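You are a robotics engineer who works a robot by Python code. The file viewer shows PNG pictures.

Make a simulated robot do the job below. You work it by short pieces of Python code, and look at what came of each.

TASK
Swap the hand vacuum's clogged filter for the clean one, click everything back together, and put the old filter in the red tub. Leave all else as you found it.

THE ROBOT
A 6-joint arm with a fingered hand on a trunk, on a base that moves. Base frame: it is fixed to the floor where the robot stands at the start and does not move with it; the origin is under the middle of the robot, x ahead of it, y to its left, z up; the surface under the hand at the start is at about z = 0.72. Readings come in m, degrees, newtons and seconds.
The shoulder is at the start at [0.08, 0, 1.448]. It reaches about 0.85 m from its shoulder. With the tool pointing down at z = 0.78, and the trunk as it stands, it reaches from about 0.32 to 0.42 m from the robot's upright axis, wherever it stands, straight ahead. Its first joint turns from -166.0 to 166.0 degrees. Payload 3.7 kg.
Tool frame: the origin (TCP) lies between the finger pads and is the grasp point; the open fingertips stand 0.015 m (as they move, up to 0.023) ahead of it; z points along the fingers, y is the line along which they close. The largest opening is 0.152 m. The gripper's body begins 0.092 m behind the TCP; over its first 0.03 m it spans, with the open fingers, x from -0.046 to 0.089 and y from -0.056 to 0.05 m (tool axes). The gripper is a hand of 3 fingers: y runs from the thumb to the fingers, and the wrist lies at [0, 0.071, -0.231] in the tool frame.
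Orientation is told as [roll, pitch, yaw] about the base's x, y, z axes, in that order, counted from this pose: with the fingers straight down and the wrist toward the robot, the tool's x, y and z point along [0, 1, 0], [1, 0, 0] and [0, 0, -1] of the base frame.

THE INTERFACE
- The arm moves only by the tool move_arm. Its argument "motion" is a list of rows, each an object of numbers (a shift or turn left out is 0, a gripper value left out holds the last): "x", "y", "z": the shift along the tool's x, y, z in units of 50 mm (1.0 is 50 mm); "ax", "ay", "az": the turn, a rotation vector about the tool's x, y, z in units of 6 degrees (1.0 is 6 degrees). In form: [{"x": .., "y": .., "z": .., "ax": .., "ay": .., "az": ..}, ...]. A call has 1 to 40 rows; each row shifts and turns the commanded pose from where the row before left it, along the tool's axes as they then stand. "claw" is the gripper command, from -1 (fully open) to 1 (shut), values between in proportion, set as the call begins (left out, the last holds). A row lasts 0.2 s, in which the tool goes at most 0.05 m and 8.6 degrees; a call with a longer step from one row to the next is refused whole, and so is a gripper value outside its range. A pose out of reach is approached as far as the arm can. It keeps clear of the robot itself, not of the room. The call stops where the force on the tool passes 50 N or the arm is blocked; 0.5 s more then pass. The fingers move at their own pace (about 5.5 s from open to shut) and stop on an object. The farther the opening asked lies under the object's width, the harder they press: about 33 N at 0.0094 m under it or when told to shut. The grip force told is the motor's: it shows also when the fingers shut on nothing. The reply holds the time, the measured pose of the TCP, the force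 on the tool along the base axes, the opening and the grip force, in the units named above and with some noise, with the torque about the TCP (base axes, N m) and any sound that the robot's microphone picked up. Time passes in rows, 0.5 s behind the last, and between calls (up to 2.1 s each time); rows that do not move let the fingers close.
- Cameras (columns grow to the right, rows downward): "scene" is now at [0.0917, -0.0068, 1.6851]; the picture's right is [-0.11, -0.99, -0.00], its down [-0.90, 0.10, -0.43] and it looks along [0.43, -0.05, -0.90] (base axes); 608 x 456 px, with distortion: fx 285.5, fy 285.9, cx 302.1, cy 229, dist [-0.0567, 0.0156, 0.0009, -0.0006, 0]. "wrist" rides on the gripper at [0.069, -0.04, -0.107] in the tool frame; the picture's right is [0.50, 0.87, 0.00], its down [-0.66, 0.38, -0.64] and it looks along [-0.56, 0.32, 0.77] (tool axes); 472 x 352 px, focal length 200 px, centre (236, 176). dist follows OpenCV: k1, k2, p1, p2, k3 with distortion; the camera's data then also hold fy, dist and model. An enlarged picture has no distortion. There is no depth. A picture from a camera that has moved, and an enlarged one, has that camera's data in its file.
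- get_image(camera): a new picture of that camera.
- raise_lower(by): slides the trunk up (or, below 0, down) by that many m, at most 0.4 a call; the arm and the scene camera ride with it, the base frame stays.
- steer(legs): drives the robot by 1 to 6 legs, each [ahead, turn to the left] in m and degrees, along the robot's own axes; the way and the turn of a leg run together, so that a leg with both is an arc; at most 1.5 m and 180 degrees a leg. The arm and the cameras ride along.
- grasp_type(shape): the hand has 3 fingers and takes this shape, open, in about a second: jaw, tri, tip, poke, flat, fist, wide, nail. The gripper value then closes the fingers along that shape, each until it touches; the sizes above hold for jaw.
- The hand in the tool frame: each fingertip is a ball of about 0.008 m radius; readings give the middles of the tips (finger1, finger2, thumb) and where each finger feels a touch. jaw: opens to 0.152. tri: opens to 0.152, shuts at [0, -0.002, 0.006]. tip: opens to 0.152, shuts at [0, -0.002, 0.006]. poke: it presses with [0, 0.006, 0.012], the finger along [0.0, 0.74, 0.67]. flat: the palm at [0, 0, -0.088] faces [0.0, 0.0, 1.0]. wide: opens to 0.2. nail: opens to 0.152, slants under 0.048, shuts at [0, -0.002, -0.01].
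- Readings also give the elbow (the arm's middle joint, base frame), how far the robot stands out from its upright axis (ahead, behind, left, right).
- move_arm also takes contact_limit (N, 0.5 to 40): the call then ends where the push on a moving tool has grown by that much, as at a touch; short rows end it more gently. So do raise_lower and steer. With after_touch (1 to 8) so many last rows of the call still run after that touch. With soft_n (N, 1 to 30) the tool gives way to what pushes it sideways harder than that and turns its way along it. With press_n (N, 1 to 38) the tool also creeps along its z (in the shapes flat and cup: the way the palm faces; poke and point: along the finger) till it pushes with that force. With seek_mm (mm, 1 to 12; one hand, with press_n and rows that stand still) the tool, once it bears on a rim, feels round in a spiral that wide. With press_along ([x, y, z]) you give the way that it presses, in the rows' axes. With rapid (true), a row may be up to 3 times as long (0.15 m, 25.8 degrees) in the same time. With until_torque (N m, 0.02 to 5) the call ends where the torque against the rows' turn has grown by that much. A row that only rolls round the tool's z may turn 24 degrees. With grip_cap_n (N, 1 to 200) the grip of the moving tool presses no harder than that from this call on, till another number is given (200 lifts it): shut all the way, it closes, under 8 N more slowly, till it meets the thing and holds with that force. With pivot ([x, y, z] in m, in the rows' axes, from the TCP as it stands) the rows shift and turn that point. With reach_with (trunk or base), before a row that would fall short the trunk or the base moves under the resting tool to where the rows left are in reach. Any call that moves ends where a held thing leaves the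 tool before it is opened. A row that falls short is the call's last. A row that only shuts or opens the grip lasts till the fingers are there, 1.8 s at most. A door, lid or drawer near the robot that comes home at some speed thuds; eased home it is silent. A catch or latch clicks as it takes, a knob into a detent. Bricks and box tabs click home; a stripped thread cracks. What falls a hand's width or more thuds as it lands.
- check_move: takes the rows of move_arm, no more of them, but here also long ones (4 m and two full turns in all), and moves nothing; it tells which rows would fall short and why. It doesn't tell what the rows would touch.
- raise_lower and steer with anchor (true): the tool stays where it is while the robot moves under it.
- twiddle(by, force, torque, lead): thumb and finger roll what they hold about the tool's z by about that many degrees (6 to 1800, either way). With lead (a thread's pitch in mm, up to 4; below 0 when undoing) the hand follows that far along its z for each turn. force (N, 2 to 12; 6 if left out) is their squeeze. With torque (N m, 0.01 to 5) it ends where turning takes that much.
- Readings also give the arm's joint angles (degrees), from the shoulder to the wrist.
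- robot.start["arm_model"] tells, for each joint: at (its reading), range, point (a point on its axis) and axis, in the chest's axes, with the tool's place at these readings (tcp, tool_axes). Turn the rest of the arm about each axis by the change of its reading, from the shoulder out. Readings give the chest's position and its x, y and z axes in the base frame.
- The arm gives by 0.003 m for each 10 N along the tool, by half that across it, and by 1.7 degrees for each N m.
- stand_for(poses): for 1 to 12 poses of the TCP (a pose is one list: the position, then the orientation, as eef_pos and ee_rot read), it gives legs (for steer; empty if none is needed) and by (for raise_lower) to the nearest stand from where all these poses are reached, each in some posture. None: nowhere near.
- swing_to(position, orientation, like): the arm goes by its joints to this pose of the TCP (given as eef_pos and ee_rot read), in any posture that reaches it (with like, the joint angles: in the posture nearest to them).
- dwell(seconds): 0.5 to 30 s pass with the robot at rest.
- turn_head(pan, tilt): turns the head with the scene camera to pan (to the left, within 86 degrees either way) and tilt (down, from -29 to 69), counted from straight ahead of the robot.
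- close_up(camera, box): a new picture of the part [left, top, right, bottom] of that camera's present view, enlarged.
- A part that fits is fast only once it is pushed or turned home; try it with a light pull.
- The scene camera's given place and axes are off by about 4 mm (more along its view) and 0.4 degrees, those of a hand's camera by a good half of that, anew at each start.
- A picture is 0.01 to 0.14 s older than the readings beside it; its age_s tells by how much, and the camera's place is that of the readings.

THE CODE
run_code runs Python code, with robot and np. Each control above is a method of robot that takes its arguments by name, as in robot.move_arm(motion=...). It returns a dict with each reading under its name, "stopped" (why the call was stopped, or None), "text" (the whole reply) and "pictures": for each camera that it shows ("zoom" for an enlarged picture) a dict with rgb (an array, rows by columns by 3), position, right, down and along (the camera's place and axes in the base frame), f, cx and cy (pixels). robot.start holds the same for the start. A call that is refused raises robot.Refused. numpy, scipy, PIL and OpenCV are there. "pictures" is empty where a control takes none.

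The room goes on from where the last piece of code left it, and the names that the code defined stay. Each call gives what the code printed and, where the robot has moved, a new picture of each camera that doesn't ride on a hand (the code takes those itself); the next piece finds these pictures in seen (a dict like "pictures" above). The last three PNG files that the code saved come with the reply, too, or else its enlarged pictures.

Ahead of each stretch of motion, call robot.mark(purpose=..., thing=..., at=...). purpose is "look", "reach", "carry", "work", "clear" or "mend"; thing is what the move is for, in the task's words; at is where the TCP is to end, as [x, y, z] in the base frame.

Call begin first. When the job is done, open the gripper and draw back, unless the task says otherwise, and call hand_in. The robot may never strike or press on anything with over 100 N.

Request:
begin()

```text
The code runs in /workdir/runs/start0.
t: 0.0
eef_pos: [0.5068, -0.1698, 0.9224]
ee_rot: [0.0, 0.0, 0.0]
ft_force: [-0.8, 0.5, 0.0]
moment: [0.0, -0.01, 0.01]
gripper_width: 0.1516
grasp_force: 0.0
shape: jaw
fingertips: [[0.0733, 0.0416, 0.0058], [-0.0729, 0.0417, 0.0059], [0.0002, -0.0839, 0.006]]
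joint angles: [18.9, 47.9, 0.0, 29.4, -13.3, -115.2, -20.4]
elbow: [0.3397, -0.0902, 1.2449]
trunk travel left (down, up): [-0.808, 0.032]
robot x, y, heading: [0.0001, -0.0002, -0.1]
stands out: [0.635, 0.268, 0.304, 0.304]
chest position: [0.0, -0.0005, 1.4476]
chest axes: [[1.0, 0.0, 0.0], [0.0, 1.0, 0.0001], [0.0, -0.0001, 1.0]]
head pan, tilt: [-6.2, 64.4]
at 0 s; pictures: scene
```

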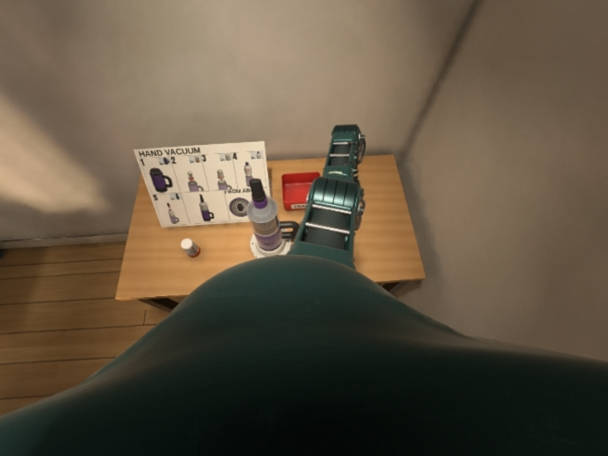

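```python
from PIL import Image
def save(p,name):
    Image.fromarray(p['rgb']).save(name)
print(robot.start.keys())
print(robot.start['arm_model'])
r=robot.close_up(camera='scene',box=[130,135,280,235]); save(r['pictures']['zoom'],'a.png'); print(r['text']); print(r['pictures']['zoom']['rgb'].shape)
r=robot.close_up(camera='scene',box=[220,165,340,265]); save(r['pictures']['zoom'],'b.png')
r=robot.get_image(camera='wrist'); save(r['pictures']['wrist'],'c.png'); print(r['text'])
```

```text
dict_keys(['stopped', 'text', 't', 'eef_pos', 'ee_rot', 'ft_force', 'moment', 'gripper_width', 'grasp_force', 'shape', 'fingertips', 'joint angles', 'elbow', 'trunk travel left (down, up)', 'robot x, y, heading', 'stands out', 'chest position', 'chest axes', 'head pan, tilt', 'pictures', 'arm_model'])
{'at': [18.87, 47.93, 0.0, 29.39, -13.28, -115.17, -20.4], 'range': [[-164.0, 164.0], [-66.0, 124.0], [0.0, 0.0], [2.0, 147.0], [-164.0, 164.0], [-115.0, 55.0], [-172.0, 172.0]], 'point': [[0.0799, 0.0001, 0.0983], [0.0799, 0.0001, 0.0001], [0.1519, -0.0245, -0.0685], [0.3419, -0.0895, -0.2026], [0.412, -0.1134, -0.2552], [0.5762, -0.1695, -0.2942], [0.5312, -0.1695, -0.3478]], 'axis': [[0.0, -0.0001, -1.0], [-0.3234, -0.9463, 0.0], [0.0, 0.0, 0.0], [-0.3234, -0.9463, 0.0], [0.9232, -0.3155, -0.2195], [-0.267, -0.9373, 0.2241], [-0.6428, 0.0, -0.7661]], 'slides': [False, False, False, False, False, False, False], 'tcp': [0.5055, -0.1695, -0.5248], 'tool_axes': [[-0.0001, 1.0, 0.0], [1.0, 0.0001, 0.0], [0.0, 0.0, -1.0]]}
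3.94 times; it has an f, cx and cy of its own
(454, 608, 3)
taken
at 0 s; pictures: a.png, b.png, c.png
```

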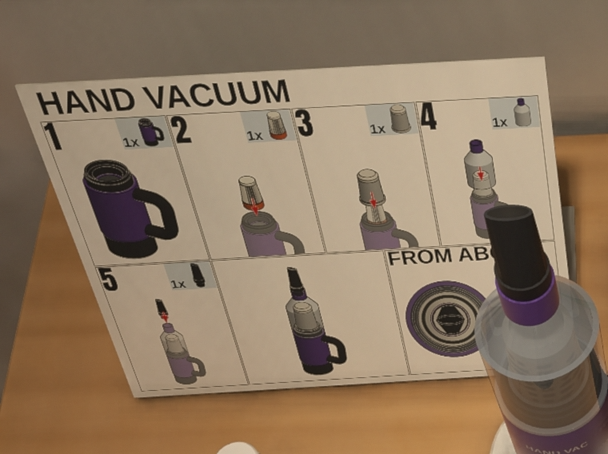

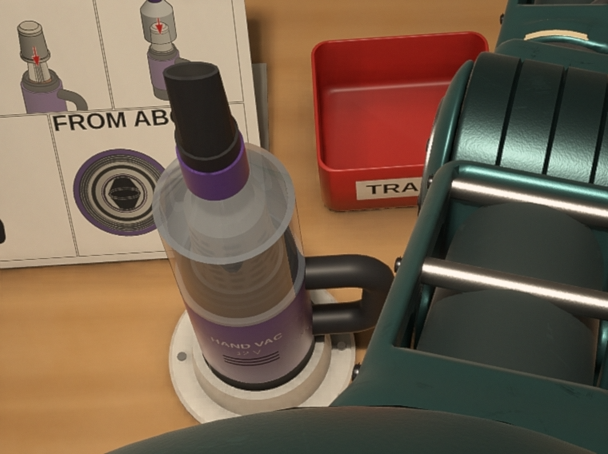

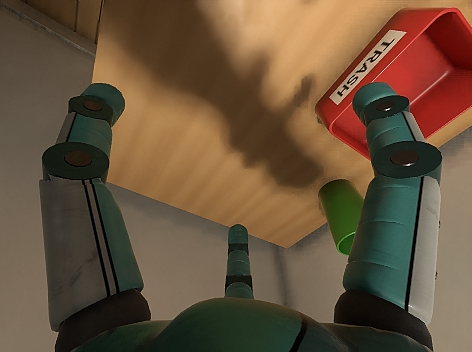

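```python
def cu(box,name,cam='scene'):
    r=robot.close_up(camera=cam,box=box); p=r['pictures']['zoom']; save(p,name); return p
p1=cu([135,145,215,200],'a.png')
p2=cu([195,145,275,200],'b.png')
p3=cu([150,185,230,235],'c.png')
print({k:v for k,v in p1.items() if k!='rgb'})
```

```text
{'position': array([ 0.0917, -0.0068,  1.6851]), 'right': array([-1.077e-01, -9.942e-01, -1.000e-04]), 'down': array([-0.8965,  0.0971, -0.4323]), 'along': array([ 0.4298, -0.0465, -0.9017]), 'f': 2085.7, 'cx': 1247.9, 'cy': 647.2, 'age_s': 0.048}
at 0 s; pictures: a.png, b.png, c.png
```

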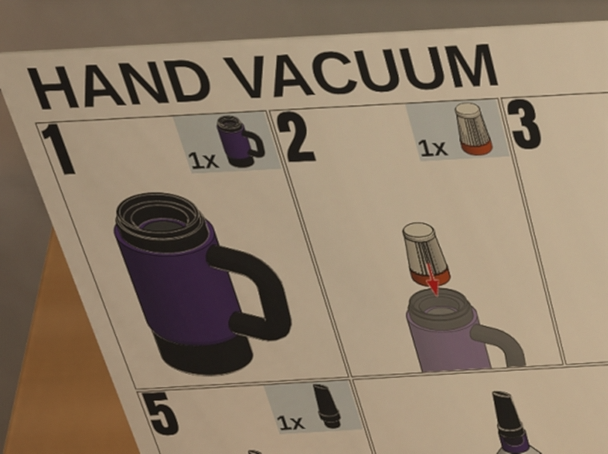

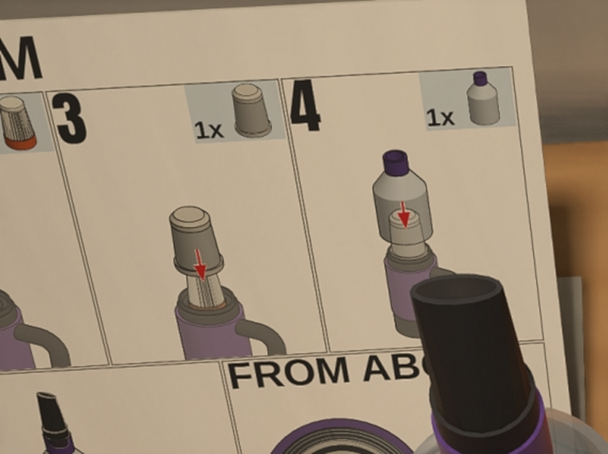

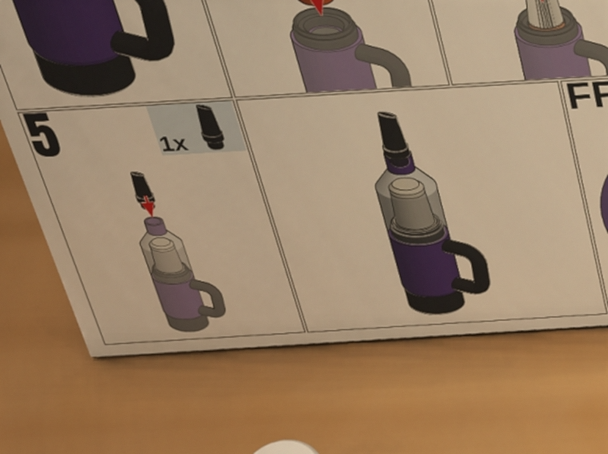

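```python
p4=cu([160,222,220,272],'a.png')
p5=cu([235,170,295,220],'b.png')
p6=cu([240,210,305,265],'c.png')
for p in (p4,p5,p6): print({k:v for k,v in p.items() if k!='rgb'})
print({k:v for k,v in robot.start['pictures']['scene'].items() if k!='rgb'})
```

```text
{'position': array([ 0.0917, -0.0068,  1.6851]), 'right': array([-1.077e-01, -9.942e-01, -1.000e-04]), 'down': array([-0.8965,  0.0971, -0.4323]), 'along': array([ 0.4298, -0.0465, -0.9017]), 'f': 2564.4, 'cx': 1321.1, 'cy': 63.9, 'age_s': 0.048}
{'position': array([ 0.0917, -0.0068,  1.6851]), 'right': array([-1.077e-01, -9.942e-01, -1.000e-04]), 'down': array([-0.8965,  0.0971, -0.4323]), 'along': array([ 0.4298, -0.0465, -0.9017]), 'f': 2582.0, 'cx': 641.0, 'cy': 535.8, 'age_s': 0.048}
{'position': array([ 0.0917, -0.0068,  1.6851]), 'right': array([-1.077e-01, -9.942e-01, -1.000e-04]), 'down': array([-0.8965,  0.0971, -0.4323]), 'along': array([ 0.4298, -0.0465, -0.9017]), 'f': 2352.7, 'cx': 548.5, 'cy': 157.0, 'age_s': 0.048}
{'position': array([ 0.0917, -0.0068,  1.6851]), 'right': array([-1.077e-01, -9.942e-01, -1.000e-04]), 'down': array([-0.8965,  0.0971, -0.4323]), 'along': array([ 0.4298, -0.0465, -0.9017]), 'f': 285.5, 'cx': 302.1, 'cy': 229.0, 'fy': 285.9, 'dist': array([-0.0567,  0.0156,  0.0009, -0.0006,  0.    ]), 'model': 'radial', 'age_s': 0.048}
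at 0 s; pictures: a.png, b.png, c.png
```

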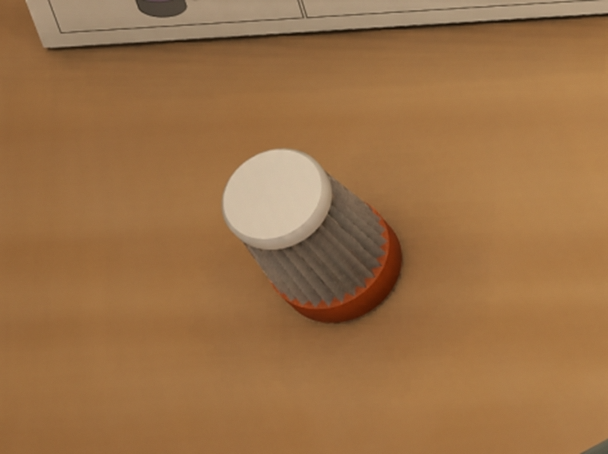

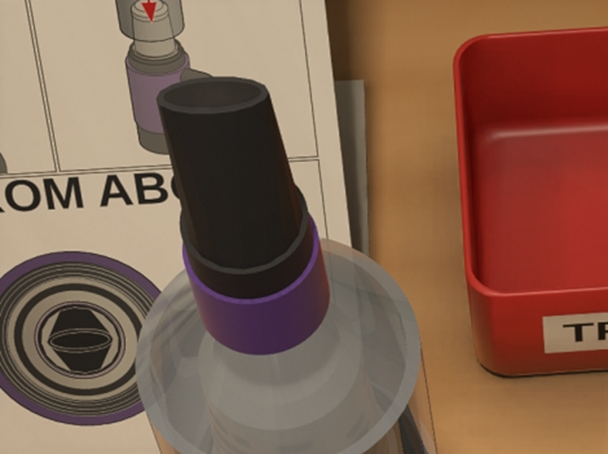

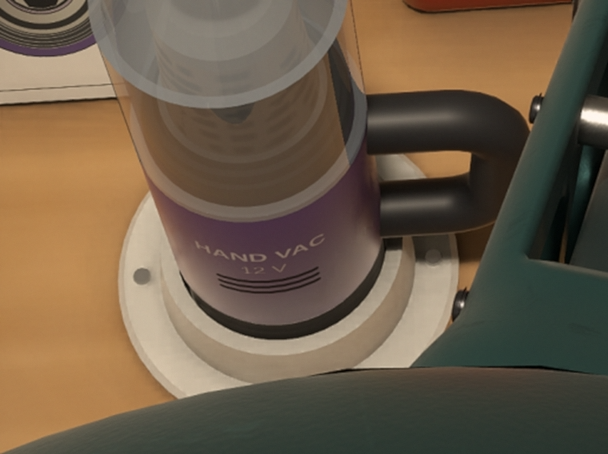

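```python
import cv2
from scipy.optimize import least_squares
np.set_printoptions(precision=4,suppress=True)
def ray(p,u,v):
    if 'dist' in p:
        K=np.array([[p['f'],0,p['cx']],[0,p.get('fy',p['f']),p['cy']],[0,0,1]])
        x,y=cv2.undistortPoints(np.array([[[u,v]]],float),K,np.array(p['dist'],float))[0,0]
    else:
        x=(u-p['cx'])/p['f']; y=(v-p['cy'])/p['f']
    d=x*np.array(p['right'])+y*np.array(p['down'])+np.array(p['along'])
    return np.array(p['position']),d/np.linalg.norm(d)
def onz(p,u,v,z):
    o,d=ray(p,u,v); return o+d*(z-o[2])/d[2]
def proj(p,X):
    X=np.atleast_2d(X)-np.array(p['position'])
    z=X@np.array(p['along']); x=X@np.array(p['right'])/z; y=X@np.array(p['down'])/z
    if 'dist' in p:
        k1,k2,a,b,k3=p['dist']; r2=x*x+y*y; s=1+k1*r2+k2*r2*r2+k3*r2**3
        x,y=x*s+2*a*x*y+b*(r2+2*x*x), y*s+a*(r2+2*y*y)+2*b*x*y
    return np.c_[x*p['f']+p['cx'], y*p.get('fy',p['f'])+p['cy']]
def fitc(p,pts,z):
    P=np.array([onz(p,u,v,z)[:2] for u,v in pts])
    s=least_squares(lambda c:np.linalg.norm(P-c[:2],axis=1)-c[2],[*P.mean(0),0.03])
    return s.x,np.abs(s.fun).max()
print('dock plate',fitc(p6,[(118,275),(130,215),(145,365),(170,392),(459,270),(448,325),(415,165)],0.725))
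print('filter base',fitc(p4,[(402,262),(390,293),(360,316),(330,322),(300,312)],0.72))
for z in (0.77,0.78,0.79,0.8): print('filter top',z,fitc(p4,[(224,205),(280,150),(326,185),(270,239),(240,167),(310,222)],z))
for z in (0.82,0.84,0.86,0.88,0.9): print('bin bottom',z,fitc(p6,[(148,178),(180,208),(240,222),(300,210),(350,175),(366,140)],z))
for z in (0.9,0.92,0.94,0.96,0.98): print('bin shoulder',z,fitc(p5,[(137,350),(150,305),(180,272),(330,239),(385,268),(415,315),(420,350),(400,415),(370,447),(150,415),(175,445)],z))
for z in (0.98,1.0,1.02,1.04): print('neck top',z,fitc(p5,[(183,255),(200,287),(250,303),(300,283),(319,245)],z))
for z in (1.04,1.06,1.08,1.1): print('nozzle top',z,onz(p5,212,95,z),onz(p5,158,99,z),onz(p5,267,91,z))
S=robot.start['pictures']['scene']
for n,(u,v) in dict(fl=(115,298),fr=(426,278),br=(394,154),card_l=(162,227),card_r=(250,221),tub=(285,211)).items(): print(n,onz(S,u,v,0.72))
```

```text
dock plate (array([0.5073, 0.0641, 0.0755]), np.float64(0.0009996734843874394))
filter base (array([0.5045, 0.3445, 0.0239]), np.float64(0.00011089467794016608))
filter top 0.77 (array([0.516 , 0.3538, 0.0191]), np.float64(0.0004849735450075769))
filter top 0.78 (array([0.5113, 0.3499, 0.0189]), np.float64(0.0004796738683348553))
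filter top 0.79 (array([0.5067, 0.3459, 0.0187]), np.float64(0.00047437419168092076))
filter top 0.8 (array([0.502 , 0.342 , 0.0185]), np.float64(0.0004690745150504917))
bin bottom 0.82 (array([0.538 , 0.0684, 0.0503]), np.float64(0.0008324736137258204))
bin bottom 0.84 (array([0.5277, 0.0666, 0.0491]), np.float64(0.0008132278938888168))
bin bottom 0.86 (array([0.5174, 0.0649, 0.048 ]), np.float64(0.0007939821740155645))
bin bottom 0.88 (array([0.5071, 0.0632, 0.0468]), np.float64(0.0007747364542773083))
bin bottom 0.9 (array([0.4967, 0.0614, 0.0456]), np.float64(0.000755490734588124))
bin shoulder 0.9 (array([0.5499, 0.0709, 0.0496]), np.float64(0.0007655861218402865))
bin shoulder 0.92 (array([0.5382, 0.0689, 0.0483]), np.float64(0.0007460832274586854))
bin shoulder 0.94 (array([0.5265, 0.0669, 0.0471]), np.float64(0.0007265803329932485))
bin shoulder 0.96 (array([0.5149, 0.065 , 0.0458]), np.float64(0.0007070774385201373))
bin shoulder 0.98 (array([0.5032, 0.063 , 0.0445]), np.float64(0.0006875745439423528))
neck top 0.98 (array([0.5441, 0.0699, 0.0218]), np.float64(8.578928206509975e-05))
neck top 1.0 (array([0.5313, 0.0677, 0.0212]), np.float64(8.335588889590503e-05))
neck top 1.02 (array([0.5184, 0.0655, 0.0206]), np.float64(8.09224957394293e-05))
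neck top 1.04 (array([0.5056, 0.0633, 0.02  ]), np.float64(7.84891026022784e-05))
nozzle top 1.04 [0.5598 0.0728 1.04  ] [0.5601 0.089  1.04  ] [0.5595 0.0562 1.04  ]
nozzle top 1.06 [0.5453 0.0703 1.06  ] [0.5456 0.086  1.06  ] [0.545  0.0542 1.06  ]
nozzle top 1.08 [0.5308 0.0678 1.08  ] [0.5311 0.0831 1.08  ] [0.5305 0.0523 1.08  ]
nozzle top 1.1 [0.5163 0.0654 1.1   ] [0.5165 0.0801 1.1   ] [0.516  0.0503 1.1   ]
fl [0.3605 0.6101 0.72  ]
fr [ 0.3161 -0.4678  0.72  ]
br [ 0.8673 -0.4921  0.72  ]
card_l [0.6179 0.473  0.72  ]
card_r [0.6067 0.137  0.72  ]
tub [0.6355 0.0009 0.72  ]
at 0 s; pictures: none, as the robot has not moved
```

```python
from scipy.spatial.transform import Rotation as Rot
AM=robot.start['arm_model']
q0=np.array(AM['at']); PT=np.array(AM['point']); AX=np.array(AM['axis']); RG=np.array(AM['range'])
R0=np.array([[0,1,0],[1,0,0],[0,0,-1.]]).T
def Rof(rpy): return Rot.from_euler('xyz',rpy,degrees=True).as_matrix()@R0
def fk(q):
    R=np.eye(3); t=np.zeros(3)
    for i in range(7):
        if i==2: continue
        Ri=Rot.from_rotvec(AX[i]/np.linalg.norm(AX[i])*np.radians(q[i]-q0[i])).as_matrix()
        t=t+R@(PT[i]-Ri@PT[i]); R=R@Ri
    return R@np.array(AM['tcp'])+t, R@np.array(AM['tool_axes']).T
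idx=[0,1,3,4,5,6]
def ik(pos,R,chest,seed):
    def f(x):
        q=np.zeros(7); q[idx]=x; p,Rr=fk(q)
        return np.r_[(p+chest-pos)*10,Rot.from_matrix(Rr@R.T).as_rotvec()]
    s=least_squares(f,np.clip(np.array(seed,float)[idx],RG[idx,0]+.01,RG[idx,1]-.01),bounds=(RG[idx,0],RG[idx,1]))
    q=np.zeros(7); q[idx]=s.x
    return q,np.linalg.norm(s.fun)
W=robot.get_image(camera='wrist')['pictures']['wrist']
print('cup',onz(W,333,190,0.72),'tub near-right bottom',onz(W,322,122,0.72),'table corner',onz(W,287,247,0.72))
pz=robot.close_up(camera='scene',box=[220,165,340,265])['pictures']['zoom']
print('tub bottom fl',onz(pz,328,210,0.72))
for z in (0.77,0.78,0.79): print(z,onz(pz,318,170,z),onz(pz,311,42,z),onz(pz,487,30,z))
poses=dict(neck=(0.507,0.064,1.03),high=(0.507,0.064,1.16),filt=(0.507,0.064,0.94),bindown=(0.48,-0.22,0.875),shdown=(0.5,0.21,0.80),tub=(0.70,-0.07,0.79),clean=(0.5045,0.3445,0.785))
for yaw in (90,120,150,-150,-120):
  print('yaw',yaw)
  for n,p in poses.items():
    ok=[]
    for cz in (1.475,1.448,1.4,1.35,1.3,1.25,1.2,1.15):
        q,e=ik(np.array(p),Rof([0,0,yaw]),np.array([0,0,cz]),[0,40,0,80,0,-80,-yaw])
        if e<1e-3: ok.append((cz,int(q[3]),int(q[5]),int(q[6])))
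    print(' ',n,ok)
```

```text
cup [ 0.7973 -0.2551  0.72  ] tub near-right bottom [ 0.6612 -0.1537  0.72  ] table corner [ 0.8589 -0.4841  0.72  ]
tub bottom fl [0.6353 0.0005 0.72  ]
0.77 [0.6456 0.0052 0.77  ] [0.7747 0.0011 0.77  ] [ 0.7709 -0.1522  0.77  ]
0.78 [0.6395 0.0051 0.78  ] [0.7672 0.001  0.78  ] [ 0.7635 -0.1506  0.78  ]
0.79 [0.6335 0.005  0.79  ] [0.7597 0.0009 0.79  ] [ 0.756 -0.149  0.79 ]
yaw 90
  neck []
  high []
  filt [(1.475, 67, -104, -79), (1.448, 73, -109, -83)]
  bindown [(1.475, 56, -70, -100), (1.448, 65, -75, -104), (1.4, 76, -84, -111), (1.35, 85, -92, -117), (1.3, 93, -100, -123), (1.25, 98, -107, -129), (1.2, 102, -113, -135)]
  shdown [(1.35, 33, -99, -55), (1.3, 52, -112, -64)]
  tub []
  clean []
yaw 120
  neck [(1.475, 94, -103, -116), (1.448, 98, -107, -120), (1.4, 103, -113, -126)]
  high []
  filt [(1.475, 79, -88, -105), (1.448, 84, -93, -108), (1.4, 92, -100, -114), (1.35, 99, -108, -121), (1.3, 103, -114, -127)]
  bindown [(1.475, 67, -54, -133), (1.448, 74, -60, -136), (1.4, 84, -69, -141), (1.35, 93, -79, -146), (1.3, 100, -88, -149), (1.25, 106, -97, -153), (1.2, 109, -105, -157), (1.15, 112, -113, -160)]
  shdown [(1.4, 33, -78, -73), (1.35, 54, -90, -84), (1.3, 67, -99, -91), (1.25, 76, -107, -98), (1.2, 83, -114, -105)]
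  tub [(1.15, 32, -75, -118)]
  clean [(1.2, 39, -103, -80), (1.15, 49, -111, -87)]
yaw 150
  neck [(1.475, 102, -89, -142), (1.448, 106, -94, -144), (1.4, 111, -102, -148), (1.35, 114, -110, -153)]
  high [(1.475, 115, -111, -154)]
  filt [(1.475, 87, -73, -133), (1.448, 92, -78, -136), (1.4, 100, -86, -140), (1.35, 107, -95, -145), (1.3, 112, -104, -149), (1.25, 115, -112, -154)]
  bindown []
  shdown [(1.448, 27, -52, -89), (1.4, 53, -66, -103), (1.35, 68, -76, -111), (1.3, 79, -84, -118), (1.25, 87, -92, -124), (1.2, 93, -100, -129), (1.15, 98, -107, -135)]
  tub [(1.25, 22, -46, -142), (1.2, 42, -60, -149), (1.15, 51, -70, -152)]
  clean [(1.3, 33, -74, -94), (1.25, 50, -84, -103), (1.2, 60, -93, -110), (1.15, 67, -99, -115)]
yaw -150
  neck [(1.475, 105, -84, 158), (1.448, 109, -89, 159), (1.4, 114, -98, 162), (1.35, 117, -107, 165)]
  high [(1.475, 118, -108, 165), (1.448, 119, -113, 167)]
  filt [(1.475, 90, -66, 152), (1.448, 95, -71, 154), (1.4, 103, -81, 157), (1.35, 109, -90, 160), (1.3, 114, -100, 162), (1.25, 118, -109, 165)]
  bindown [(1.475, 58, -69, 102), (1.448, 66, -74, 107), (1.4, 77, -83, 113), (1.35, 86, -91, 119), (1.3, 93, -99, 125), (1.25, 99, -106, 131), (1.2, 102, -113, 137)]
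  shdown [(1.475, 34, -21, 170)]
  tub [(1.2, 35, -62, 133), (1.15, 45, -72, 138)]
  clean []
yaw -120
  neck [(1.475, 99, -94, 130), (1.448, 103, -99, 133), (1.4, 108, -106, 139), (1.35, 111, -114, 144)]
  high [(1.475, 112, -114, 145)]
  filt [(1.475, 84, -79, 120), (1.448, 89, -84, 123), (1.4, 97, -92, 129), (1.35, 104, -100, 134), (1.3, 108, -108, 140)]
  bindown [(1.475, 40, -82, 74), (1.448, 51, -89, 79), (1.4, 65, -98, 87), (1.35, 75, -106, 94), (1.3, 83, -113, 101)]
  shdown [(1.475, 19, -31, 101), (1.448, 43, -42, 119), (1.4, 62, -54, 129), (1.35, 75, -64, 136), (1.3, 85, -74, 141), (1.25, 93, -83, 145), (1.2, 99, -92, 149), (1.15, 104, -100, 152)]
  tub []
  clean [(1.35, 43, -44, 145), (1.3, 59, -57, 151), (1.25, 70, -67, 154), (1.2, 77, -76, 157), (1.15, 83, -84, 159)]
at 0 s; pictures: 012_zoom.png
```

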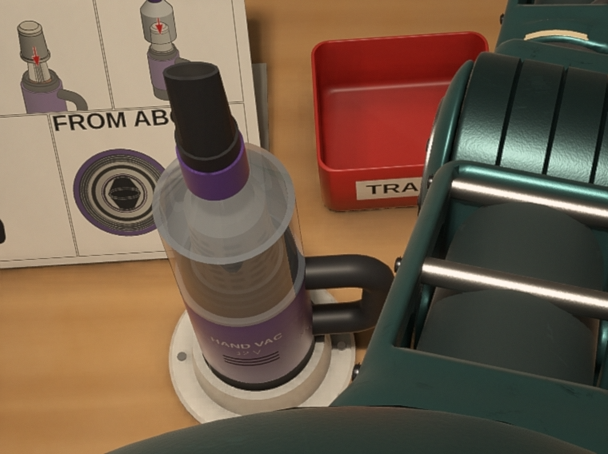

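```python
last=robot.start
def cur(): return np.array(last['eef_pos']),Rof(last['ee_rot'])
def rows_of(poses,start=None):
    p,R=start if start is not None else cur(); out=[]
    for p2,R2 in poses:
        d=R.T@(np.array(p2)-p)/0.05; a=np.degrees(Rot.from_matrix(R.T@R2).as_rotvec())/6
        out.append(dict(x=float(d[0]),y=float(d[1]),z=float(d[2]),ax=float(a[0]),ay=float(a[1]),az=float(a[2]))); p,R=np.array(p2),R2
    return out
def resample(dense,dmax=0.04,amax=7.5,ease=True):
    # dense: list of (p,R) beginning with the present pose
    c=[0]
    for (a,A),(b,B) in zip(dense,dense[1:]):
        c.append(c[-1]+max(np.linalg.norm(b-a)/dmax,np.degrees(Rot.from_matrix(A.T@B).magnitude())/amax,1e-9))
    c=np.array(c); L=c[-1]
    n=max(1,int(np.ceil(L+(1 if ease else 0)-1e-6)))
    w=np.ones(n)
    if ease and n>2: w[0]=w[-1]=0.5
    s=np.cumsum(w)/w.sum()*L; out=[]
    for x in s:
        i=min(max(np.searchsorted(c,x)-1,0),len(c)-2); t=(x-c[i])/(c[i+1]-c[i])
        (a,A),(b,B)=dense[i],dense[i+1]
        out.append((a+(b-a)*t,A@Rot.from_rotvec(Rot.from_matrix(A.T@B).as_rotvec()*t).as_matrix()))
    return out
def rpy(R): return Rot.from_matrix(R@R0.T).as_euler('xyz',degrees=True)
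for z in (1.0,1.01,1.02): print('neck bottom',z,fitc(p5,[(205,325),(230,347),(262,354),(300,343),(325,313)],z))
V=np.array([0.507,0.064]); YAW=-145
ch=np.array(robot.start['chest position'])
q1,e=ik(np.array([*V,1.135]),Rof([0,0,YAW]),ch,[0,40,0,80,0,-80,150]); print(q1,e)
qs=q0.copy(); 
dense=[]
for s in np.linspace(0,1,101):
    sm=lambda a,b: (lambda t:t*t*(3-2*t))(np.clip((s-a)/(b-a),0,1))
    q=qs+(q1-qs)*min(s/0.8,1)
    q[0]=qs[0]+6*sm(0,0.3)+(q1[0]-qs[0]-6)*sm(0.6,1)
    q[6]=qs[6]+(q1[6]-qs[6])*s
    q[5]+=6*np.sin(np.pi*s)**0.5
    p,R=fk(q); dense.append((p+ch,R))
path=resample(dense)
tips=np.array(robot.start['fingertips'])
for p,R in path:
    T=p+tips@R.T
    print(p,rpy(R).round(0),'tips r',np.linalg.norm(T[:,:2]-V,axis=1).round(3),'z',T[:,2].round(3))
print(robot.check_move(motion=rows_of(path))['text'])
```

```text
neck bottom 1.0 (array([0.5116, 0.0645, 0.0199]), np.float64(0.00014256171885843397))
neck bottom 1.01 (array([0.5054, 0.0635, 0.0196]), np.float64(0.00014048082966947734))
neck bottom 1.02 (array([0.4993, 0.0624, 0.0193]), np.float64(0.00013839994045725806))
[  -3.6997   29.1074    0.      117.4853   20.7668 -109.7005  162.3177] 4.129650009844707e-15
[ 0.5165 -0.1758  0.9236] [-2. -3. -2.] tips r [0.177 0.318 0.248] z [0.917 0.922 0.914]
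[ 0.5331 -0.1884  0.9289] [-5. -7. -7.] tips r [0.201 0.335 0.249] z [0.922 0.934 0.913]
[ 0.546  -0.2026  0.9361] [ -7. -11. -12.] tips r [0.227 0.352 0.254] z [0.93  0.948 0.914]
[ 0.5558 -0.218   0.9447] [ -9. -16. -17.] tips r [0.254 0.369 0.26 ] z [0.94  0.961 0.916]
[ 0.5629 -0.2339  0.9544] [-10. -20. -23.] tips r [0.28  0.384 0.269] z [0.951 0.975 0.92 ]
[ 0.5679 -0.2495  0.9649] [-10. -24. -30.] tips r [0.306 0.398 0.278] z [0.965 0.988 0.926]
[ 0.5712 -0.264   0.9763] [-10. -28. -36.] tips r [0.329 0.41  0.287] z [0.98  1.001 0.932]
[ 0.5733 -0.2768  0.9883] [ -8. -31. -43.] tips r [0.351 0.419 0.295] z [0.996 1.014 0.94 ]
[ 0.5749 -0.2866  1.0011] [ -6. -34. -51.] tips r [0.369 0.424 0.301] z [1.013 1.026 0.949]
[ 0.5767 -0.2922  1.0147] [ -3. -37. -59.] tips r [0.383 0.424 0.304] z [1.032 1.038 0.959]
[ 0.5777 -0.2951  1.0284] [  1. -39. -68.] tips r [0.394 0.421 0.306] z [1.052 1.049 0.971]
[ 0.5772 -0.2963  1.042 ] [  6. -40. -77.] tips r [0.402 0.416 0.307] z [1.07  1.058 0.983]
[ 0.5753 -0.2959  1.0552] [ 11. -40. -87.] tips r [0.408 0.408 0.307] z [1.088 1.067 0.997]
[ 0.5723 -0.2938  1.0679] [ 16. -39. -96.] tips r [0.411 0.399 0.306] z [1.105 1.074 1.011]
[ 0.5682 -0.2898  1.08  ] [  21.  -37. -105.] tips r [0.412 0.387 0.303] z [1.121 1.08  1.026]
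[ 0.5634 -0.284   1.0916] [  24.  -33. -113.] tips r [0.41  0.373 0.3  ] z [1.135 1.085 1.041]
[ 0.5579 -0.2763  1.1027] [  27.  -29. -121.] tips r [0.406 0.357 0.295] z [1.147 1.09  1.057]
[ 0.5529 -0.2645  1.1135] [  28.  -25. -127.] tips r [0.398 0.337 0.287] z [1.158 1.095 1.074]
[ 0.554  -0.2339  1.1254] [  29.  -19. -131.] tips r [0.372 0.299 0.262] z [1.168 1.1   1.094]
[ 0.558  -0.1956  1.135 ] [  29.  -13. -133.] tips r [0.339 0.256 0.23 ] z [1.174 1.106 1.11 ]
[ 0.5606 -0.1568  1.1429] [  28.   -9. -134.] tips r [0.304 0.214 0.198] z [1.178 1.111 1.125]
[ 0.5608 -0.1178  1.1502] [  27.   -5. -133.] tips r [0.268 0.173 0.167] z [1.181 1.116 1.138]
[ 0.5583 -0.0788  1.1535] [  24.   -2. -133.] tips r [0.232 0.132 0.139] z [1.179 1.119 1.146]
[ 0.5533 -0.0397  1.1486] [  20.    0. -134.] tips r [0.195 0.092 0.115] z [1.168 1.118 1.143]
[ 0.5446 -0.0013  1.1442] [  15.    1. -136.] tips r [0.157 0.06  0.099] z [1.156 1.119 1.14 ]
[0.5313 0.0356 1.1401] [   9.    2. -138.] tips r [0.119 0.054 0.092] z [1.144 1.122 1.137]
[0.5162 0.0597 1.137 ] [   3.    1. -143.] tips r [0.09  0.073 0.089] z [1.134 1.127 1.133]
[0.507 0.064 1.135] [   0.    0. -145.] tips r [0.084 0.084 0.084] z [1.129 1.129 1.129]
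every row is in reach
fingertips at the last pose, as now bent (base frame): [[0.513, -0.02, 1.129], [0.43, 0.1, 1.129], [0.575, 0.112, 1.129]]
at 0 s; pictures: scene
```

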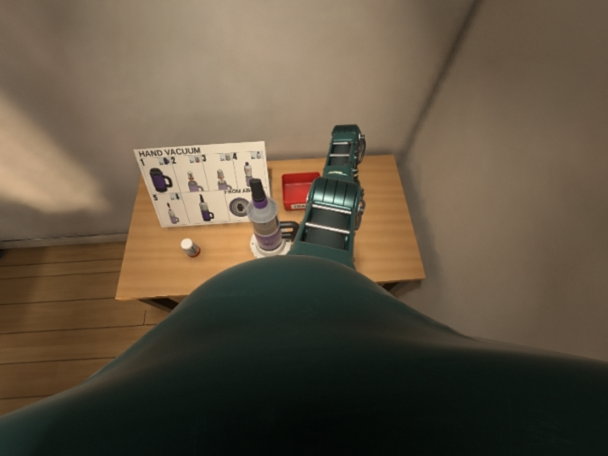

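```python
def bez(P,t):
    P=[np.array(p,float) for p in P]
    while len(P)>1: P=[a+(b-a)*t for a,b in zip(P,P[1:])]
    return P[0]
p0,_=cur()
ctrl=[p0,(0.515,-0.17,1.06),(0.51,-0.15,1.15),(0.507,-0.06,1.145)]
def mk(T):
    d=[]
    for s in np.linspace(0,1,61):
        tilt=-T*np.sin(np.pi*s)**0.9
        R=Rot.from_euler('y',tilt,degrees=True).as_matrix()@Rof([0,0,YAW*s])
        d.append((bez(ctrl,s**1.5),R))
    return d
for T in (20,25,30,35,40):
    path=resample(mk(T),amax=8.2); q=q0.copy(); es=[];w=[]
    for p,R in path:
        q,e=ik(p,R,ch,q); es.append(e); w.append(int(q[5]))
    print(T,len(path),round(max(es),4),w)
```

```text
20 20 0.8435 [-114, -114, -114, -114, -114, -109, -111, -113, -114, -114, -114, -114, -114, -114, -113, -110, -107, -104, -100, -99]
25 20 0.8515 [-114, -114, -114, -114, -114, -108, -111, -113, -114, -114, -114, -114, -114, -114, -113, -110, -107, -104, -100, -99]
30 21 0.8687 [-114, -114, -114, -114, -114, -114, -109, -112, -114, -114, -114, -114, -114, -114, -114, -114, -110, -107, -103, -100, -99]
35 22 0.8906 [-114, -114, -114, -114, -114, -114, -108, -110, -113, -114, -114, -114, -114, -114, -114, -114, -114, -110, -107, -103, -100, -99]
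40 22 0.9136 [-114, -114, -114, -114, -114, -114, -114, -109, -112, -114, -114, -114, -114, -114, -114, -114, -114, -111, -107, -103, -100, -99]
at 0 s; pictures: none, as the robot has not moved
```

```python
qe,e=ik(np.array([0.507,-0.06,1.145]),Rof([0,0,YAW]),ch,q1); print(qe)
ctrl=[p0,(0.56,-0.21,0.98),(0.54,-0.21,1.14),(0.507,-0.06,1.145)]
dense=[cur()]; q=q0.copy()
for s in np.linspace(0,1,61)[1:]:
    qi=q0+(qe-q0)*s; qi[5]=max(qi[5],-114+min(s*10,1)*2); tp=bez(ctrl,s)
    def f(x):
        qq=qi.copy(); qq[[0,1,3]]=x; return fk(qq)[0]+ch-tp
    x=least_squares(f,q[[0,1,3]]).x; q=qi.copy(); q[[0,1,3]]=x
    p,R=fk(q); dense.append((p+ch,R))
path=resample(dense,amax=8.2)
for p,R in path:
    T=p+tips@R.T; w=p+R@[0,0.071,-0.231]; c=p+R@[0.069,-0.04,-0.107]
    print(p,rpy(R).round(0),'tips r',np.linalg.norm(T[:,:2]-V,axis=1).min().round(3),'z',T[:,2].min().round(3),'wrist',w.round(2),'cam',c.round(2))
print(robot.check_move(motion=rows_of(path))['text'])
```

```text
[  15.1726   31.8081    0.      114.9202   32.8437 -114.4976  152.4246]
[ 0.5113 -0.1732  0.9278] [-2.  0. -4.] tips r 0.174 z 0.92 wrist [ 0.58 -0.17  1.16] cam [ 0.48 -0.1   1.03]
[ 0.5186 -0.1789  0.9387] [ -5.  -0. -11.] tips r 0.192 z 0.927 wrist [ 0.59 -0.17  1.17] cam [ 0.49 -0.09  1.04]
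[ 0.5246 -0.1837  0.9509] [ -9.  -1. -18.] tips r 0.209 z 0.935 wrist [ 0.6  -0.17  1.18] cam [ 0.51 -0.09  1.05]
[ 0.5294 -0.1875  0.964 ] [-12.  -3. -26.] tips r 0.223 z 0.945 wrist [ 0.6  -0.17  1.19] cam [ 0.53 -0.09  1.05]
[ 0.5333 -0.1903  0.978 ] [-15.  -4. -33.] tips r 0.215 z 0.957 wrist [ 0.61 -0.17  1.21] cam [ 0.55 -0.09  1.06]
[ 0.5362 -0.192   0.9927] [-18.  -6. -40.] tips r 0.207 z 0.97 wrist [ 0.62 -0.17  1.22] cam [ 0.56 -0.09  1.07]
[ 0.5382 -0.1925  1.0079] [-20.  -8. -47.] tips r 0.199 z 0.984 wrist [ 0.62 -0.17  1.23] cam [ 0.58 -0.09  1.08]
[ 0.5393 -0.1918  1.0232] [-22. -11. -55.] tips r 0.191 z 0.998 wrist [ 0.63 -0.17  1.25] cam [ 0.59 -0.09  1.09]
[ 0.5396 -0.1897  1.0385] [-24. -13. -62.] tips r 0.184 z 1.014 wrist [ 0.63 -0.17  1.26] cam [ 0.61 -0.09  1.1 ]
[ 0.5392 -0.1861  1.0537] [-25. -15. -70.] tips r 0.176 z 1.027 wrist [ 0.64 -0.17  1.27] cam [ 0.62 -0.1   1.11]
[ 0.5381 -0.181   1.0684] [-27. -17. -77.] tips r 0.169 z 1.039 wrist [ 0.64 -0.17  1.29] cam [ 0.63 -0.1   1.12]
[ 0.5363 -0.1742  1.0825] [-28. -18. -85.] tips r 0.162 z 1.051 wrist [ 0.64 -0.17  1.3 ] cam [ 0.64 -0.11  1.13]
[ 0.5339 -0.1656  1.0958] [-29. -20. -92.] tips r 0.155 z 1.062 wrist [ 0.65 -0.17  1.31] cam [ 0.65 -0.11  1.14]
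[ 0.5309 -0.1552  1.1079] [-31. -21. -99.] tips r 0.147 z 1.073 wrist [ 0.65 -0.17  1.32] cam [ 0.65 -0.12  1.15]
[ 0.5274 -0.1427  1.1188] [ -33.  -23. -107.] tips r 0.139 z 1.082 wrist [ 0.65 -0.17  1.33] cam [ 0.65 -0.12  1.15]
[ 0.5235 -0.1282  1.1281] [ -35.  -24. -113.] tips r 0.13 z 1.089 wrist [ 0.65 -0.17  1.33] cam [ 0.65 -0.12  1.16]
[ 0.5192 -0.1115  1.1356] [ -38.  -26. -120.] tips r 0.119 z 1.095 wrist [ 0.65 -0.17  1.33] cam [ 0.65 -0.12  1.16]
[ 0.5145 -0.0926  1.1411] [ -42.  -28. -125.] tips r 0.106 z 1.098 wrist [ 0.65 -0.17  1.33] cam [ 0.64 -0.12  1.15]
[ 0.5096 -0.0714  1.1443] [ -46.  -30. -130.] tips r 0.091 z 1.098 wrist [ 0.65 -0.16  1.32] cam [ 0.64 -0.12  1.15]
[ 0.507 -0.06   1.145] [ -48.  -32. -132.] tips r 0.082 z 1.097 wrist [ 0.65 -0.16  1.31] cam [ 0.63 -0.11  1.14]
every row is in reach
fingertips at the last pose, as now bent (base frame): [[0.494, -0.139, 1.118], [0.46, -0.031, 1.211], [0.549, -0.006, 1.098]]
at 0 s; pictures: scene
```

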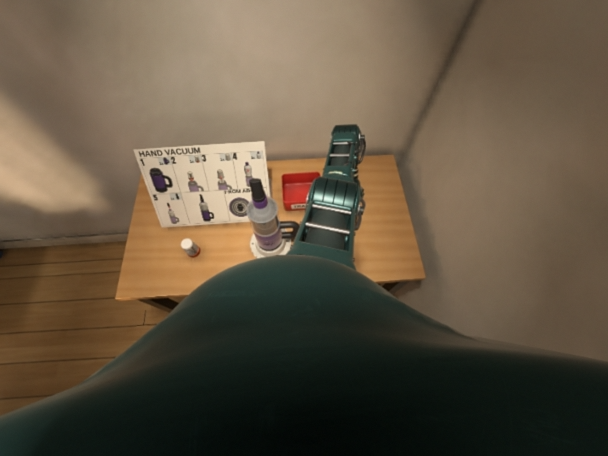

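```python
qe,e=ik(np.array([0.507,-0.04,1.135]),Rof([0,0,YAW]),ch,q1); print(qe,e)
dense=[cur()]
for s in np.linspace(0,1,61)[1:]:
    qi=q0+(qe-q0)*s; qi[5]=max(qi[5],-115+min(s*10,1)*2.5); ty=-0.17-0.03*np.sin(np.pi*s)+0.13*s**4
    def f(x):
        qq=qi.copy(); qq[0]=x[0]; return [(fk(qq)[0]+ch)[1]-ty]
    qi[0]=least_squares(f,[qi[0]]).x[0]
    p,R=fk(qi); dense.append((p+ch,R))
path=resample(dense,amax=8.2)
for p,R in path:
    T=p+tips@R.T; w=p+R@[0,0.071,-0.231]; c=p+R@[0.069,-0.04,-0.107]
    print(p,rpy(R).round(0),'tips r',np.linalg.norm(T[:,:2]-V,axis=1).min().round(3),'z',T[:,2].min().round(3),'wrist',w.round(2),'cam',c.round(2))
print(robot.check_move(motion=rows_of(path))['text'])
```

```text
[  12.2441   29.9949    0.      115.5866   30.7524 -112.6635  153.2778] 3.369242286911312e-12
[ 0.5171 -0.172   0.9248] [-2. -2. -2.] tips r 0.174 z 0.915 wrist [ 0.58 -0.17  1.16] cam [ 0.48 -0.1   1.03]
[ 0.538  -0.1761  0.9308] [-6. -7. -8.] tips r 0.193 z 0.914 wrist [ 0.58 -0.16  1.17] cam [ 0.5  -0.09  1.02]
[ 0.5557 -0.1802  0.9391] [ -8. -12. -13.] tips r 0.214 z 0.916 wrist [ 0.58 -0.15  1.18] cam [ 0.52 -0.09  1.03]
[ 0.5677 -0.1841  0.9495] [-10. -16. -20.] tips r 0.222 z 0.92 wrist [ 0.59 -0.15  1.19] cam [ 0.54 -0.08  1.03]
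[ 0.5772 -0.1876  0.9608] [-10. -20. -27.] tips r 0.218 z 0.926 wrist [ 0.59 -0.15  1.2 ] cam [ 0.55 -0.08  1.03]
[ 0.584  -0.1907  0.9727] [-10. -24. -34.] tips r 0.214 z 0.933 wrist [ 0.58 -0.14  1.21] cam [ 0.57 -0.08  1.04]
[ 0.5883 -0.1931  0.9848] [ -9. -27. -42.] tips r 0.211 z 0.941 wrist [ 0.58 -0.14  1.22] cam [ 0.59 -0.08  1.05]
[ 0.5903 -0.1946  0.997 ] [ -7. -30. -50.] tips r 0.209 z 0.95 wrist [ 0.58 -0.14  1.23] cam [ 0.6  -0.08  1.06]
[ 0.5901 -0.1952  1.009 ] [ -4. -31. -59.] tips r 0.206 z 0.96 wrist [ 0.57 -0.14  1.24] cam [ 0.61 -0.08  1.07]
[ 0.5879 -0.1946  1.0207] [ -1. -32. -68.] tips r 0.204 z 0.971 wrist [ 0.57 -0.13  1.25] cam [ 0.62 -0.08  1.09]
[ 0.5841 -0.1926  1.032 ] [  2. -32. -78.] tips r 0.201 z 0.982 wrist [ 0.56 -0.13  1.26] cam [ 0.63 -0.09  1.1 ]
[ 0.5788 -0.1891  1.0427] [  5. -31. -87.] tips r 0.197 z 0.994 wrist [ 0.55 -0.13  1.28] cam [ 0.63 -0.09  1.12]
[ 0.5725 -0.1837  1.0531] [  8. -30. -96.] tips r 0.193 z 1.007 wrist [ 0.55 -0.13  1.29] cam [ 0.64 -0.1   1.13]
[ 0.5653 -0.1762  1.0631] [  10.  -27. -104.] tips r 0.187 z 1.02 wrist [ 0.54 -0.13  1.3 ] cam [ 0.64 -0.1   1.15]
[ 0.5576 -0.1662  1.0729] [  11.  -24. -112.] tips r 0.18 z 1.034 wrist [ 0.53 -0.13  1.31] cam [ 0.63 -0.11  1.17]
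[ 0.5495 -0.1534  1.0827] [  11.  -20. -119.] tips r 0.172 z 1.049 wrist [ 0.51 -0.12  1.32] cam [ 0.63 -0.11  1.18]
[ 0.5412 -0.137   1.0927] [  11.  -16. -126.] tips r 0.16 z 1.065 wrist [ 0.5  -0.12  1.33] cam [ 0.62 -0.11  1.2 ]
[ 0.5326 -0.1165  1.1034] [   9.  -11. -132.] tips r 0.146 z 1.082 wrist [ 0.49 -0.11  1.34] cam [ 0.61 -0.11  1.21]
[ 0.5234 -0.0905  1.1152] [   6.   -6. -138.] tips r 0.127 z 1.1 wrist [ 0.47 -0.1   1.35] cam [ 0.6  -0.1   1.22]
[ 0.5131 -0.0578  1.1284] [   2.   -2. -143.] tips r 0.102 z 1.12 wrist [ 0.46 -0.09  1.36] cam [ 0.59 -0.08  1.24]
[ 0.5076 -0.04    1.1352] [   0.    0. -145.] tips r 0.089 z 1.129 wrist [ 0.45 -0.08  1.37] cam [ 0.58 -0.07  1.24]
every row is in reach
fingertips at the last pose, as now bent (base frame): [[0.514, -0.124, 1.13], [0.43, -0.004, 1.13], [0.575, 0.008, 1.13]]
at 0 s; pictures: scene
```

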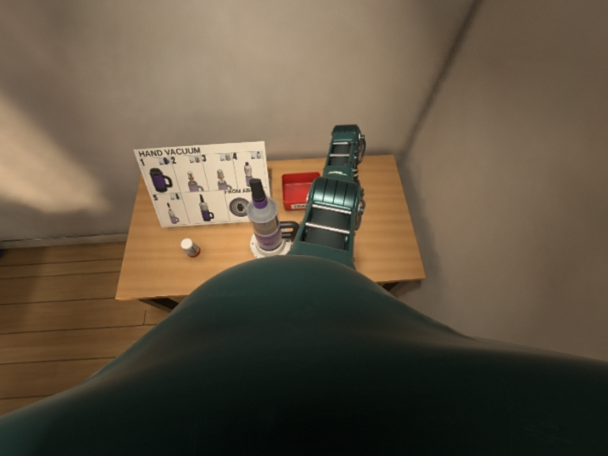

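```python
def claw(w): return float(1-2*w/0.152)
def mv(poses,**kw):
    global last
    last=robot.move_arm(motion=rows_of(poses),**kw); print(last['text']); return last
def wp(name,scale=2):
    p=robot.get_image(camera='wrist')['pictures']['wrist']
    Image.fromarray(p['rgb']).resize((472*scale,352*scale),Image.BICUBIC).save(name); return p
robot.mark(purpose='reach',thing='dust bin of the hand vacuum',at=[0.507,0.064,1.035])
mv(path,claw=claw(0.075))
W1=wp('a.png')
```

```text
t: 4.8
eef_pos: [0.5053, -0.0403, 1.1357]
ee_rot: [0.2, 0.1, -145.2]
ft_force: [0.1, 0.1, 0.1]
moment: [0.02, 0.02, -0.01]
gripper_width: 0.0744
grasp_force: 0.1
shape: jaw
fingertips: [[0.039, 0.0221, 0.0059], [-0.0394, 0.0234, 0.0066], [0.0002, -0.0462, 0.0061]]
joint angles: [12.3, 29.6, 0.0, 116.3, 30.7, -112.6, 153.3]
elbow: [0.2761, -0.0394, 1.1649]
joints allow a turn about the tool's z of: [20.0, -10.0]
trunk travel left (down, up): [-0.808, 0.032]
robot x, y, heading: [0.0001, -0.0002, -0.1]
stands out: [0.607, 0.268, 0.304, 0.304]
chest position: [0.0001, -0.0006, 1.4476]
chest axes: [[1.0, 0.0, -0.0002], [0.0, 1.0, 0.0001], [0.0002, -0.0001, 1.0]]
head pan, tilt: [-6.2, 64.4]
at 5 s; pictures: scene, a.png
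```

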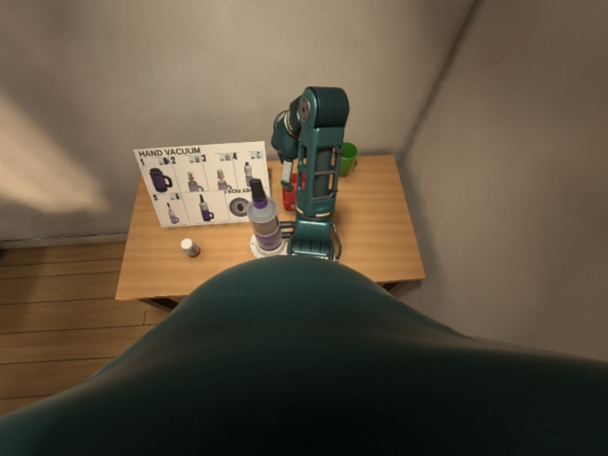

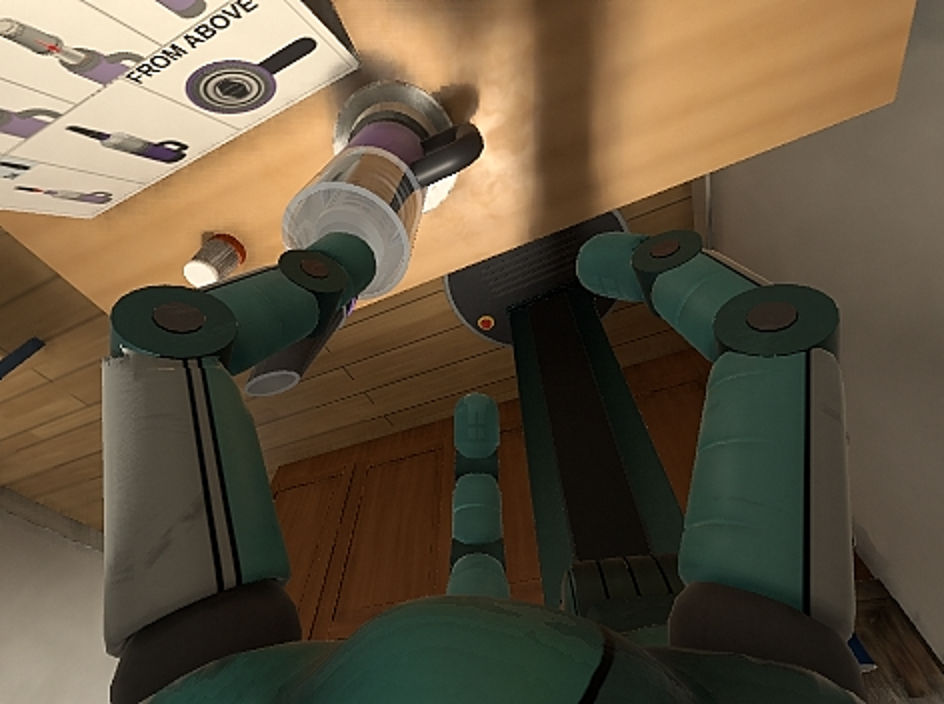

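```python
def tri(obs):
    A=np.zeros((3,3)); b=np.zeros(3); L=[]
    for p,u,v in obs:
        o,d=ray(p,u,v); M=np.eye(3)-np.outer(d,d); A+=M; b+=M@o; L.append((o,M))
    X=np.linalg.solve(A,b); return X,[round(float(np.linalg.norm(M@(X-o))),4) for o,M in L]
w1a=cu([80,100,200,210],'a.png','wrist')
w1b=cu([125,30,265,160],'b.png','wrist')
print('nozzle top',tri([(p5,212,95),(W1,272/2-.25,383/2-.25)]))
print('clean top',tri([(p4,275,194),(W1,199/2-.25,273/2-.25)]))
```

```text
nozzle top (array([0.5053, 0.0623, 1.1129]), [0.0019, 0.0019])
clean top (array([0.5054, 0.3446, 0.7903]), [0.0014, 0.0014])
at 5 s; pictures: a.png, b.png
```

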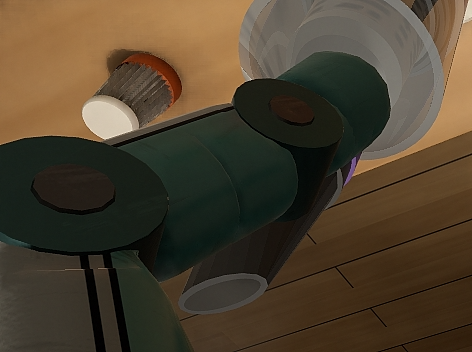

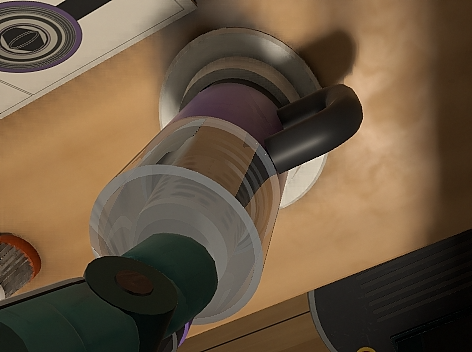

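```python
RV=Rof([0,0,YAW])
def curve(ctrl,R2=None,dmax=0.04,amax=7.5,ease=True):
    p,R=cur(); R2=R if R2 is None else R2; rv=Rot.from_matrix(R.T@R2).as_rotvec()
    d=[(bez([p]+list(ctrl),s),R@Rot.from_rotvec(rv*s).as_matrix()) for s in np.linspace(0,1,61)]
    return resample(d,dmax,amax,ease)
print(onz(w1a,224,294,1.113))
mv(curve([(0.504,0.061,1.135),(0.504,0.061,1.085)],RV,dmax=0.03))
W2=wp('a.png')
w2a=cu([150,20,330,260],'b.png','wrist')
```

```text
[0.5041 0.0601 1.113 ]
t: 6.7
eef_pos: [0.5036, 0.0616, 1.086]
ee_rot: [-0.2, 0.1, -144.9]
ft_force: [-0.6, -0.6, 0.8]
moment: [0.0, 0.01, -0.01]
gripper_width: 0.0744
grasp_force: 0.1
shape: jaw
fingertips: [[0.039, 0.0221, 0.0059], [-0.0394, 0.0234, 0.0066], [0.0002, -0.0462, 0.0061]]
joint angles: [-3.2, 22.8, 0.0, 114.9, 20.4, -101.6, 158.8]
elbow: [0.2457, 0.0094, 1.144]
joints allow a turn about the tool's z of: [10.0, -40.0]
trunk travel left (down, up): [-0.808, 0.032]
robot x, y, heading: [0.0001, -0.0002, -0.1]
stands out: [0.605, 0.268, 0.304, 0.304]
chest position: [0.0002, -0.0006, 1.4476]
chest axes: [[1.0, 0.0, -0.0002], [0.0, 1.0, 0.0002], [0.0002, -0.0002, 1.0]]
head pan, tilt: [-6.2, 64.4]
at 7 s; pictures: scene, a.png, b.png
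```

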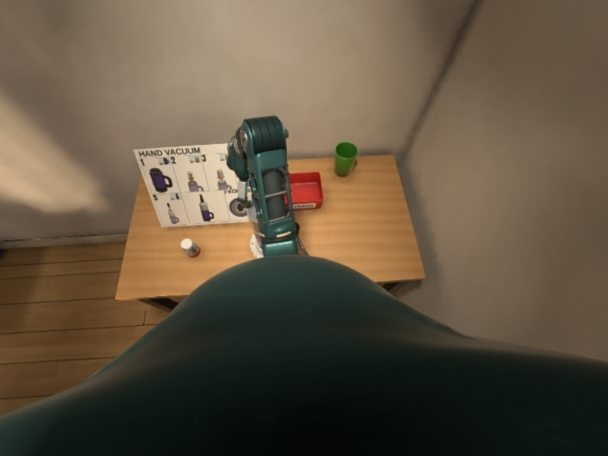

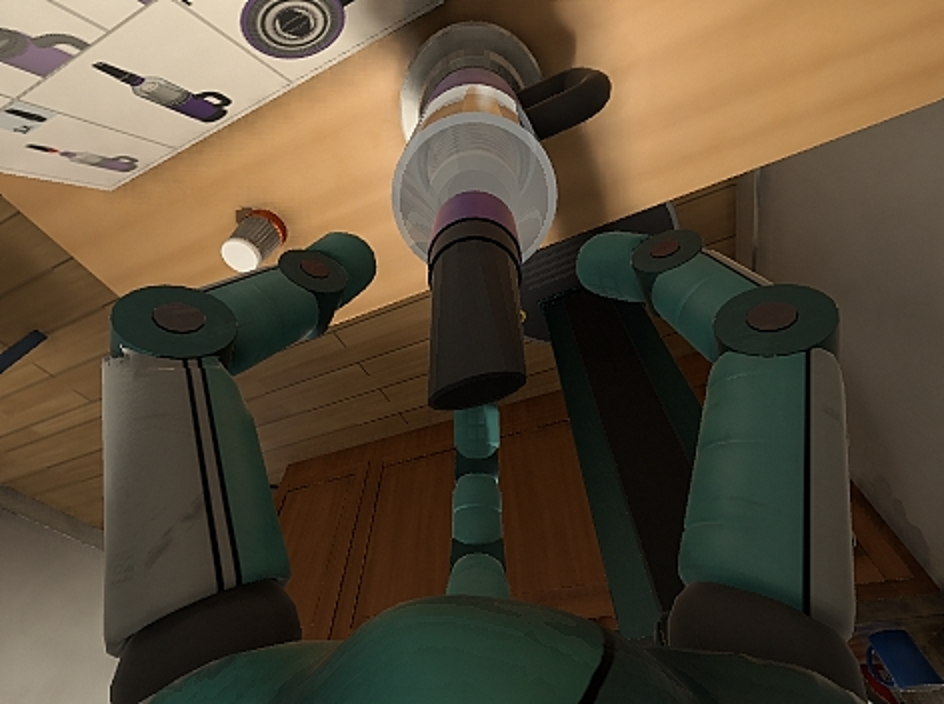

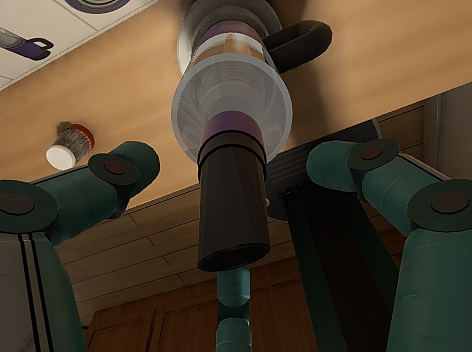

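```python
h=lambda u,v:(u/2-.25,v/2-.25)
print('nozzle top',tri([(w1a,224,294),(W2,*h(477,391))]))
print('clean top',tri([(p4,275,194),(W2,*h(240,254))]),tri([(W1,*h(199,273)),(W2,*h(240,254))]))
from PIL import ImageDraw
def overlay(p,circles,name,scale=2):
    im=Image.fromarray(p['rgb']); im=im.resize((im.width*scale,im.height*scale),Image.BICUBIC); d=ImageDraw.Draw(im)
    for (x,y,z,r) in circles:
        a=np.linspace(0,2*np.pi,48,endpoint=False)
        for u,v in (proj(p,np.c_[x+r*np.cos(a),y+r*np.sin(a),np.full(48,z)])+.5)*scale-.5: d.ellipse([u-1,v-1,u+1,v+1],fill=(0,255,0))
    im.save(name)
w2b=cu([170,45,305,146],'b.png','wrist')
V=np.array([0.504,0.062])
overlay(w2b,[(*V,1.04,0.02),(*V,1.01,0.02),(*V,0.976,0.045)],'a.png')
```

```text
nozzle top (array([0.5036, 0.0605, 1.1134]), [0.0007, 0.0007])
clean top (array([0.5037, 0.3426, 0.7935]), [0.0021, 0.0021]) (array([0.505 , 0.3358, 0.7985]), [0.0011, 0.0011])
at 7 s; pictures: b.png, a.png
```

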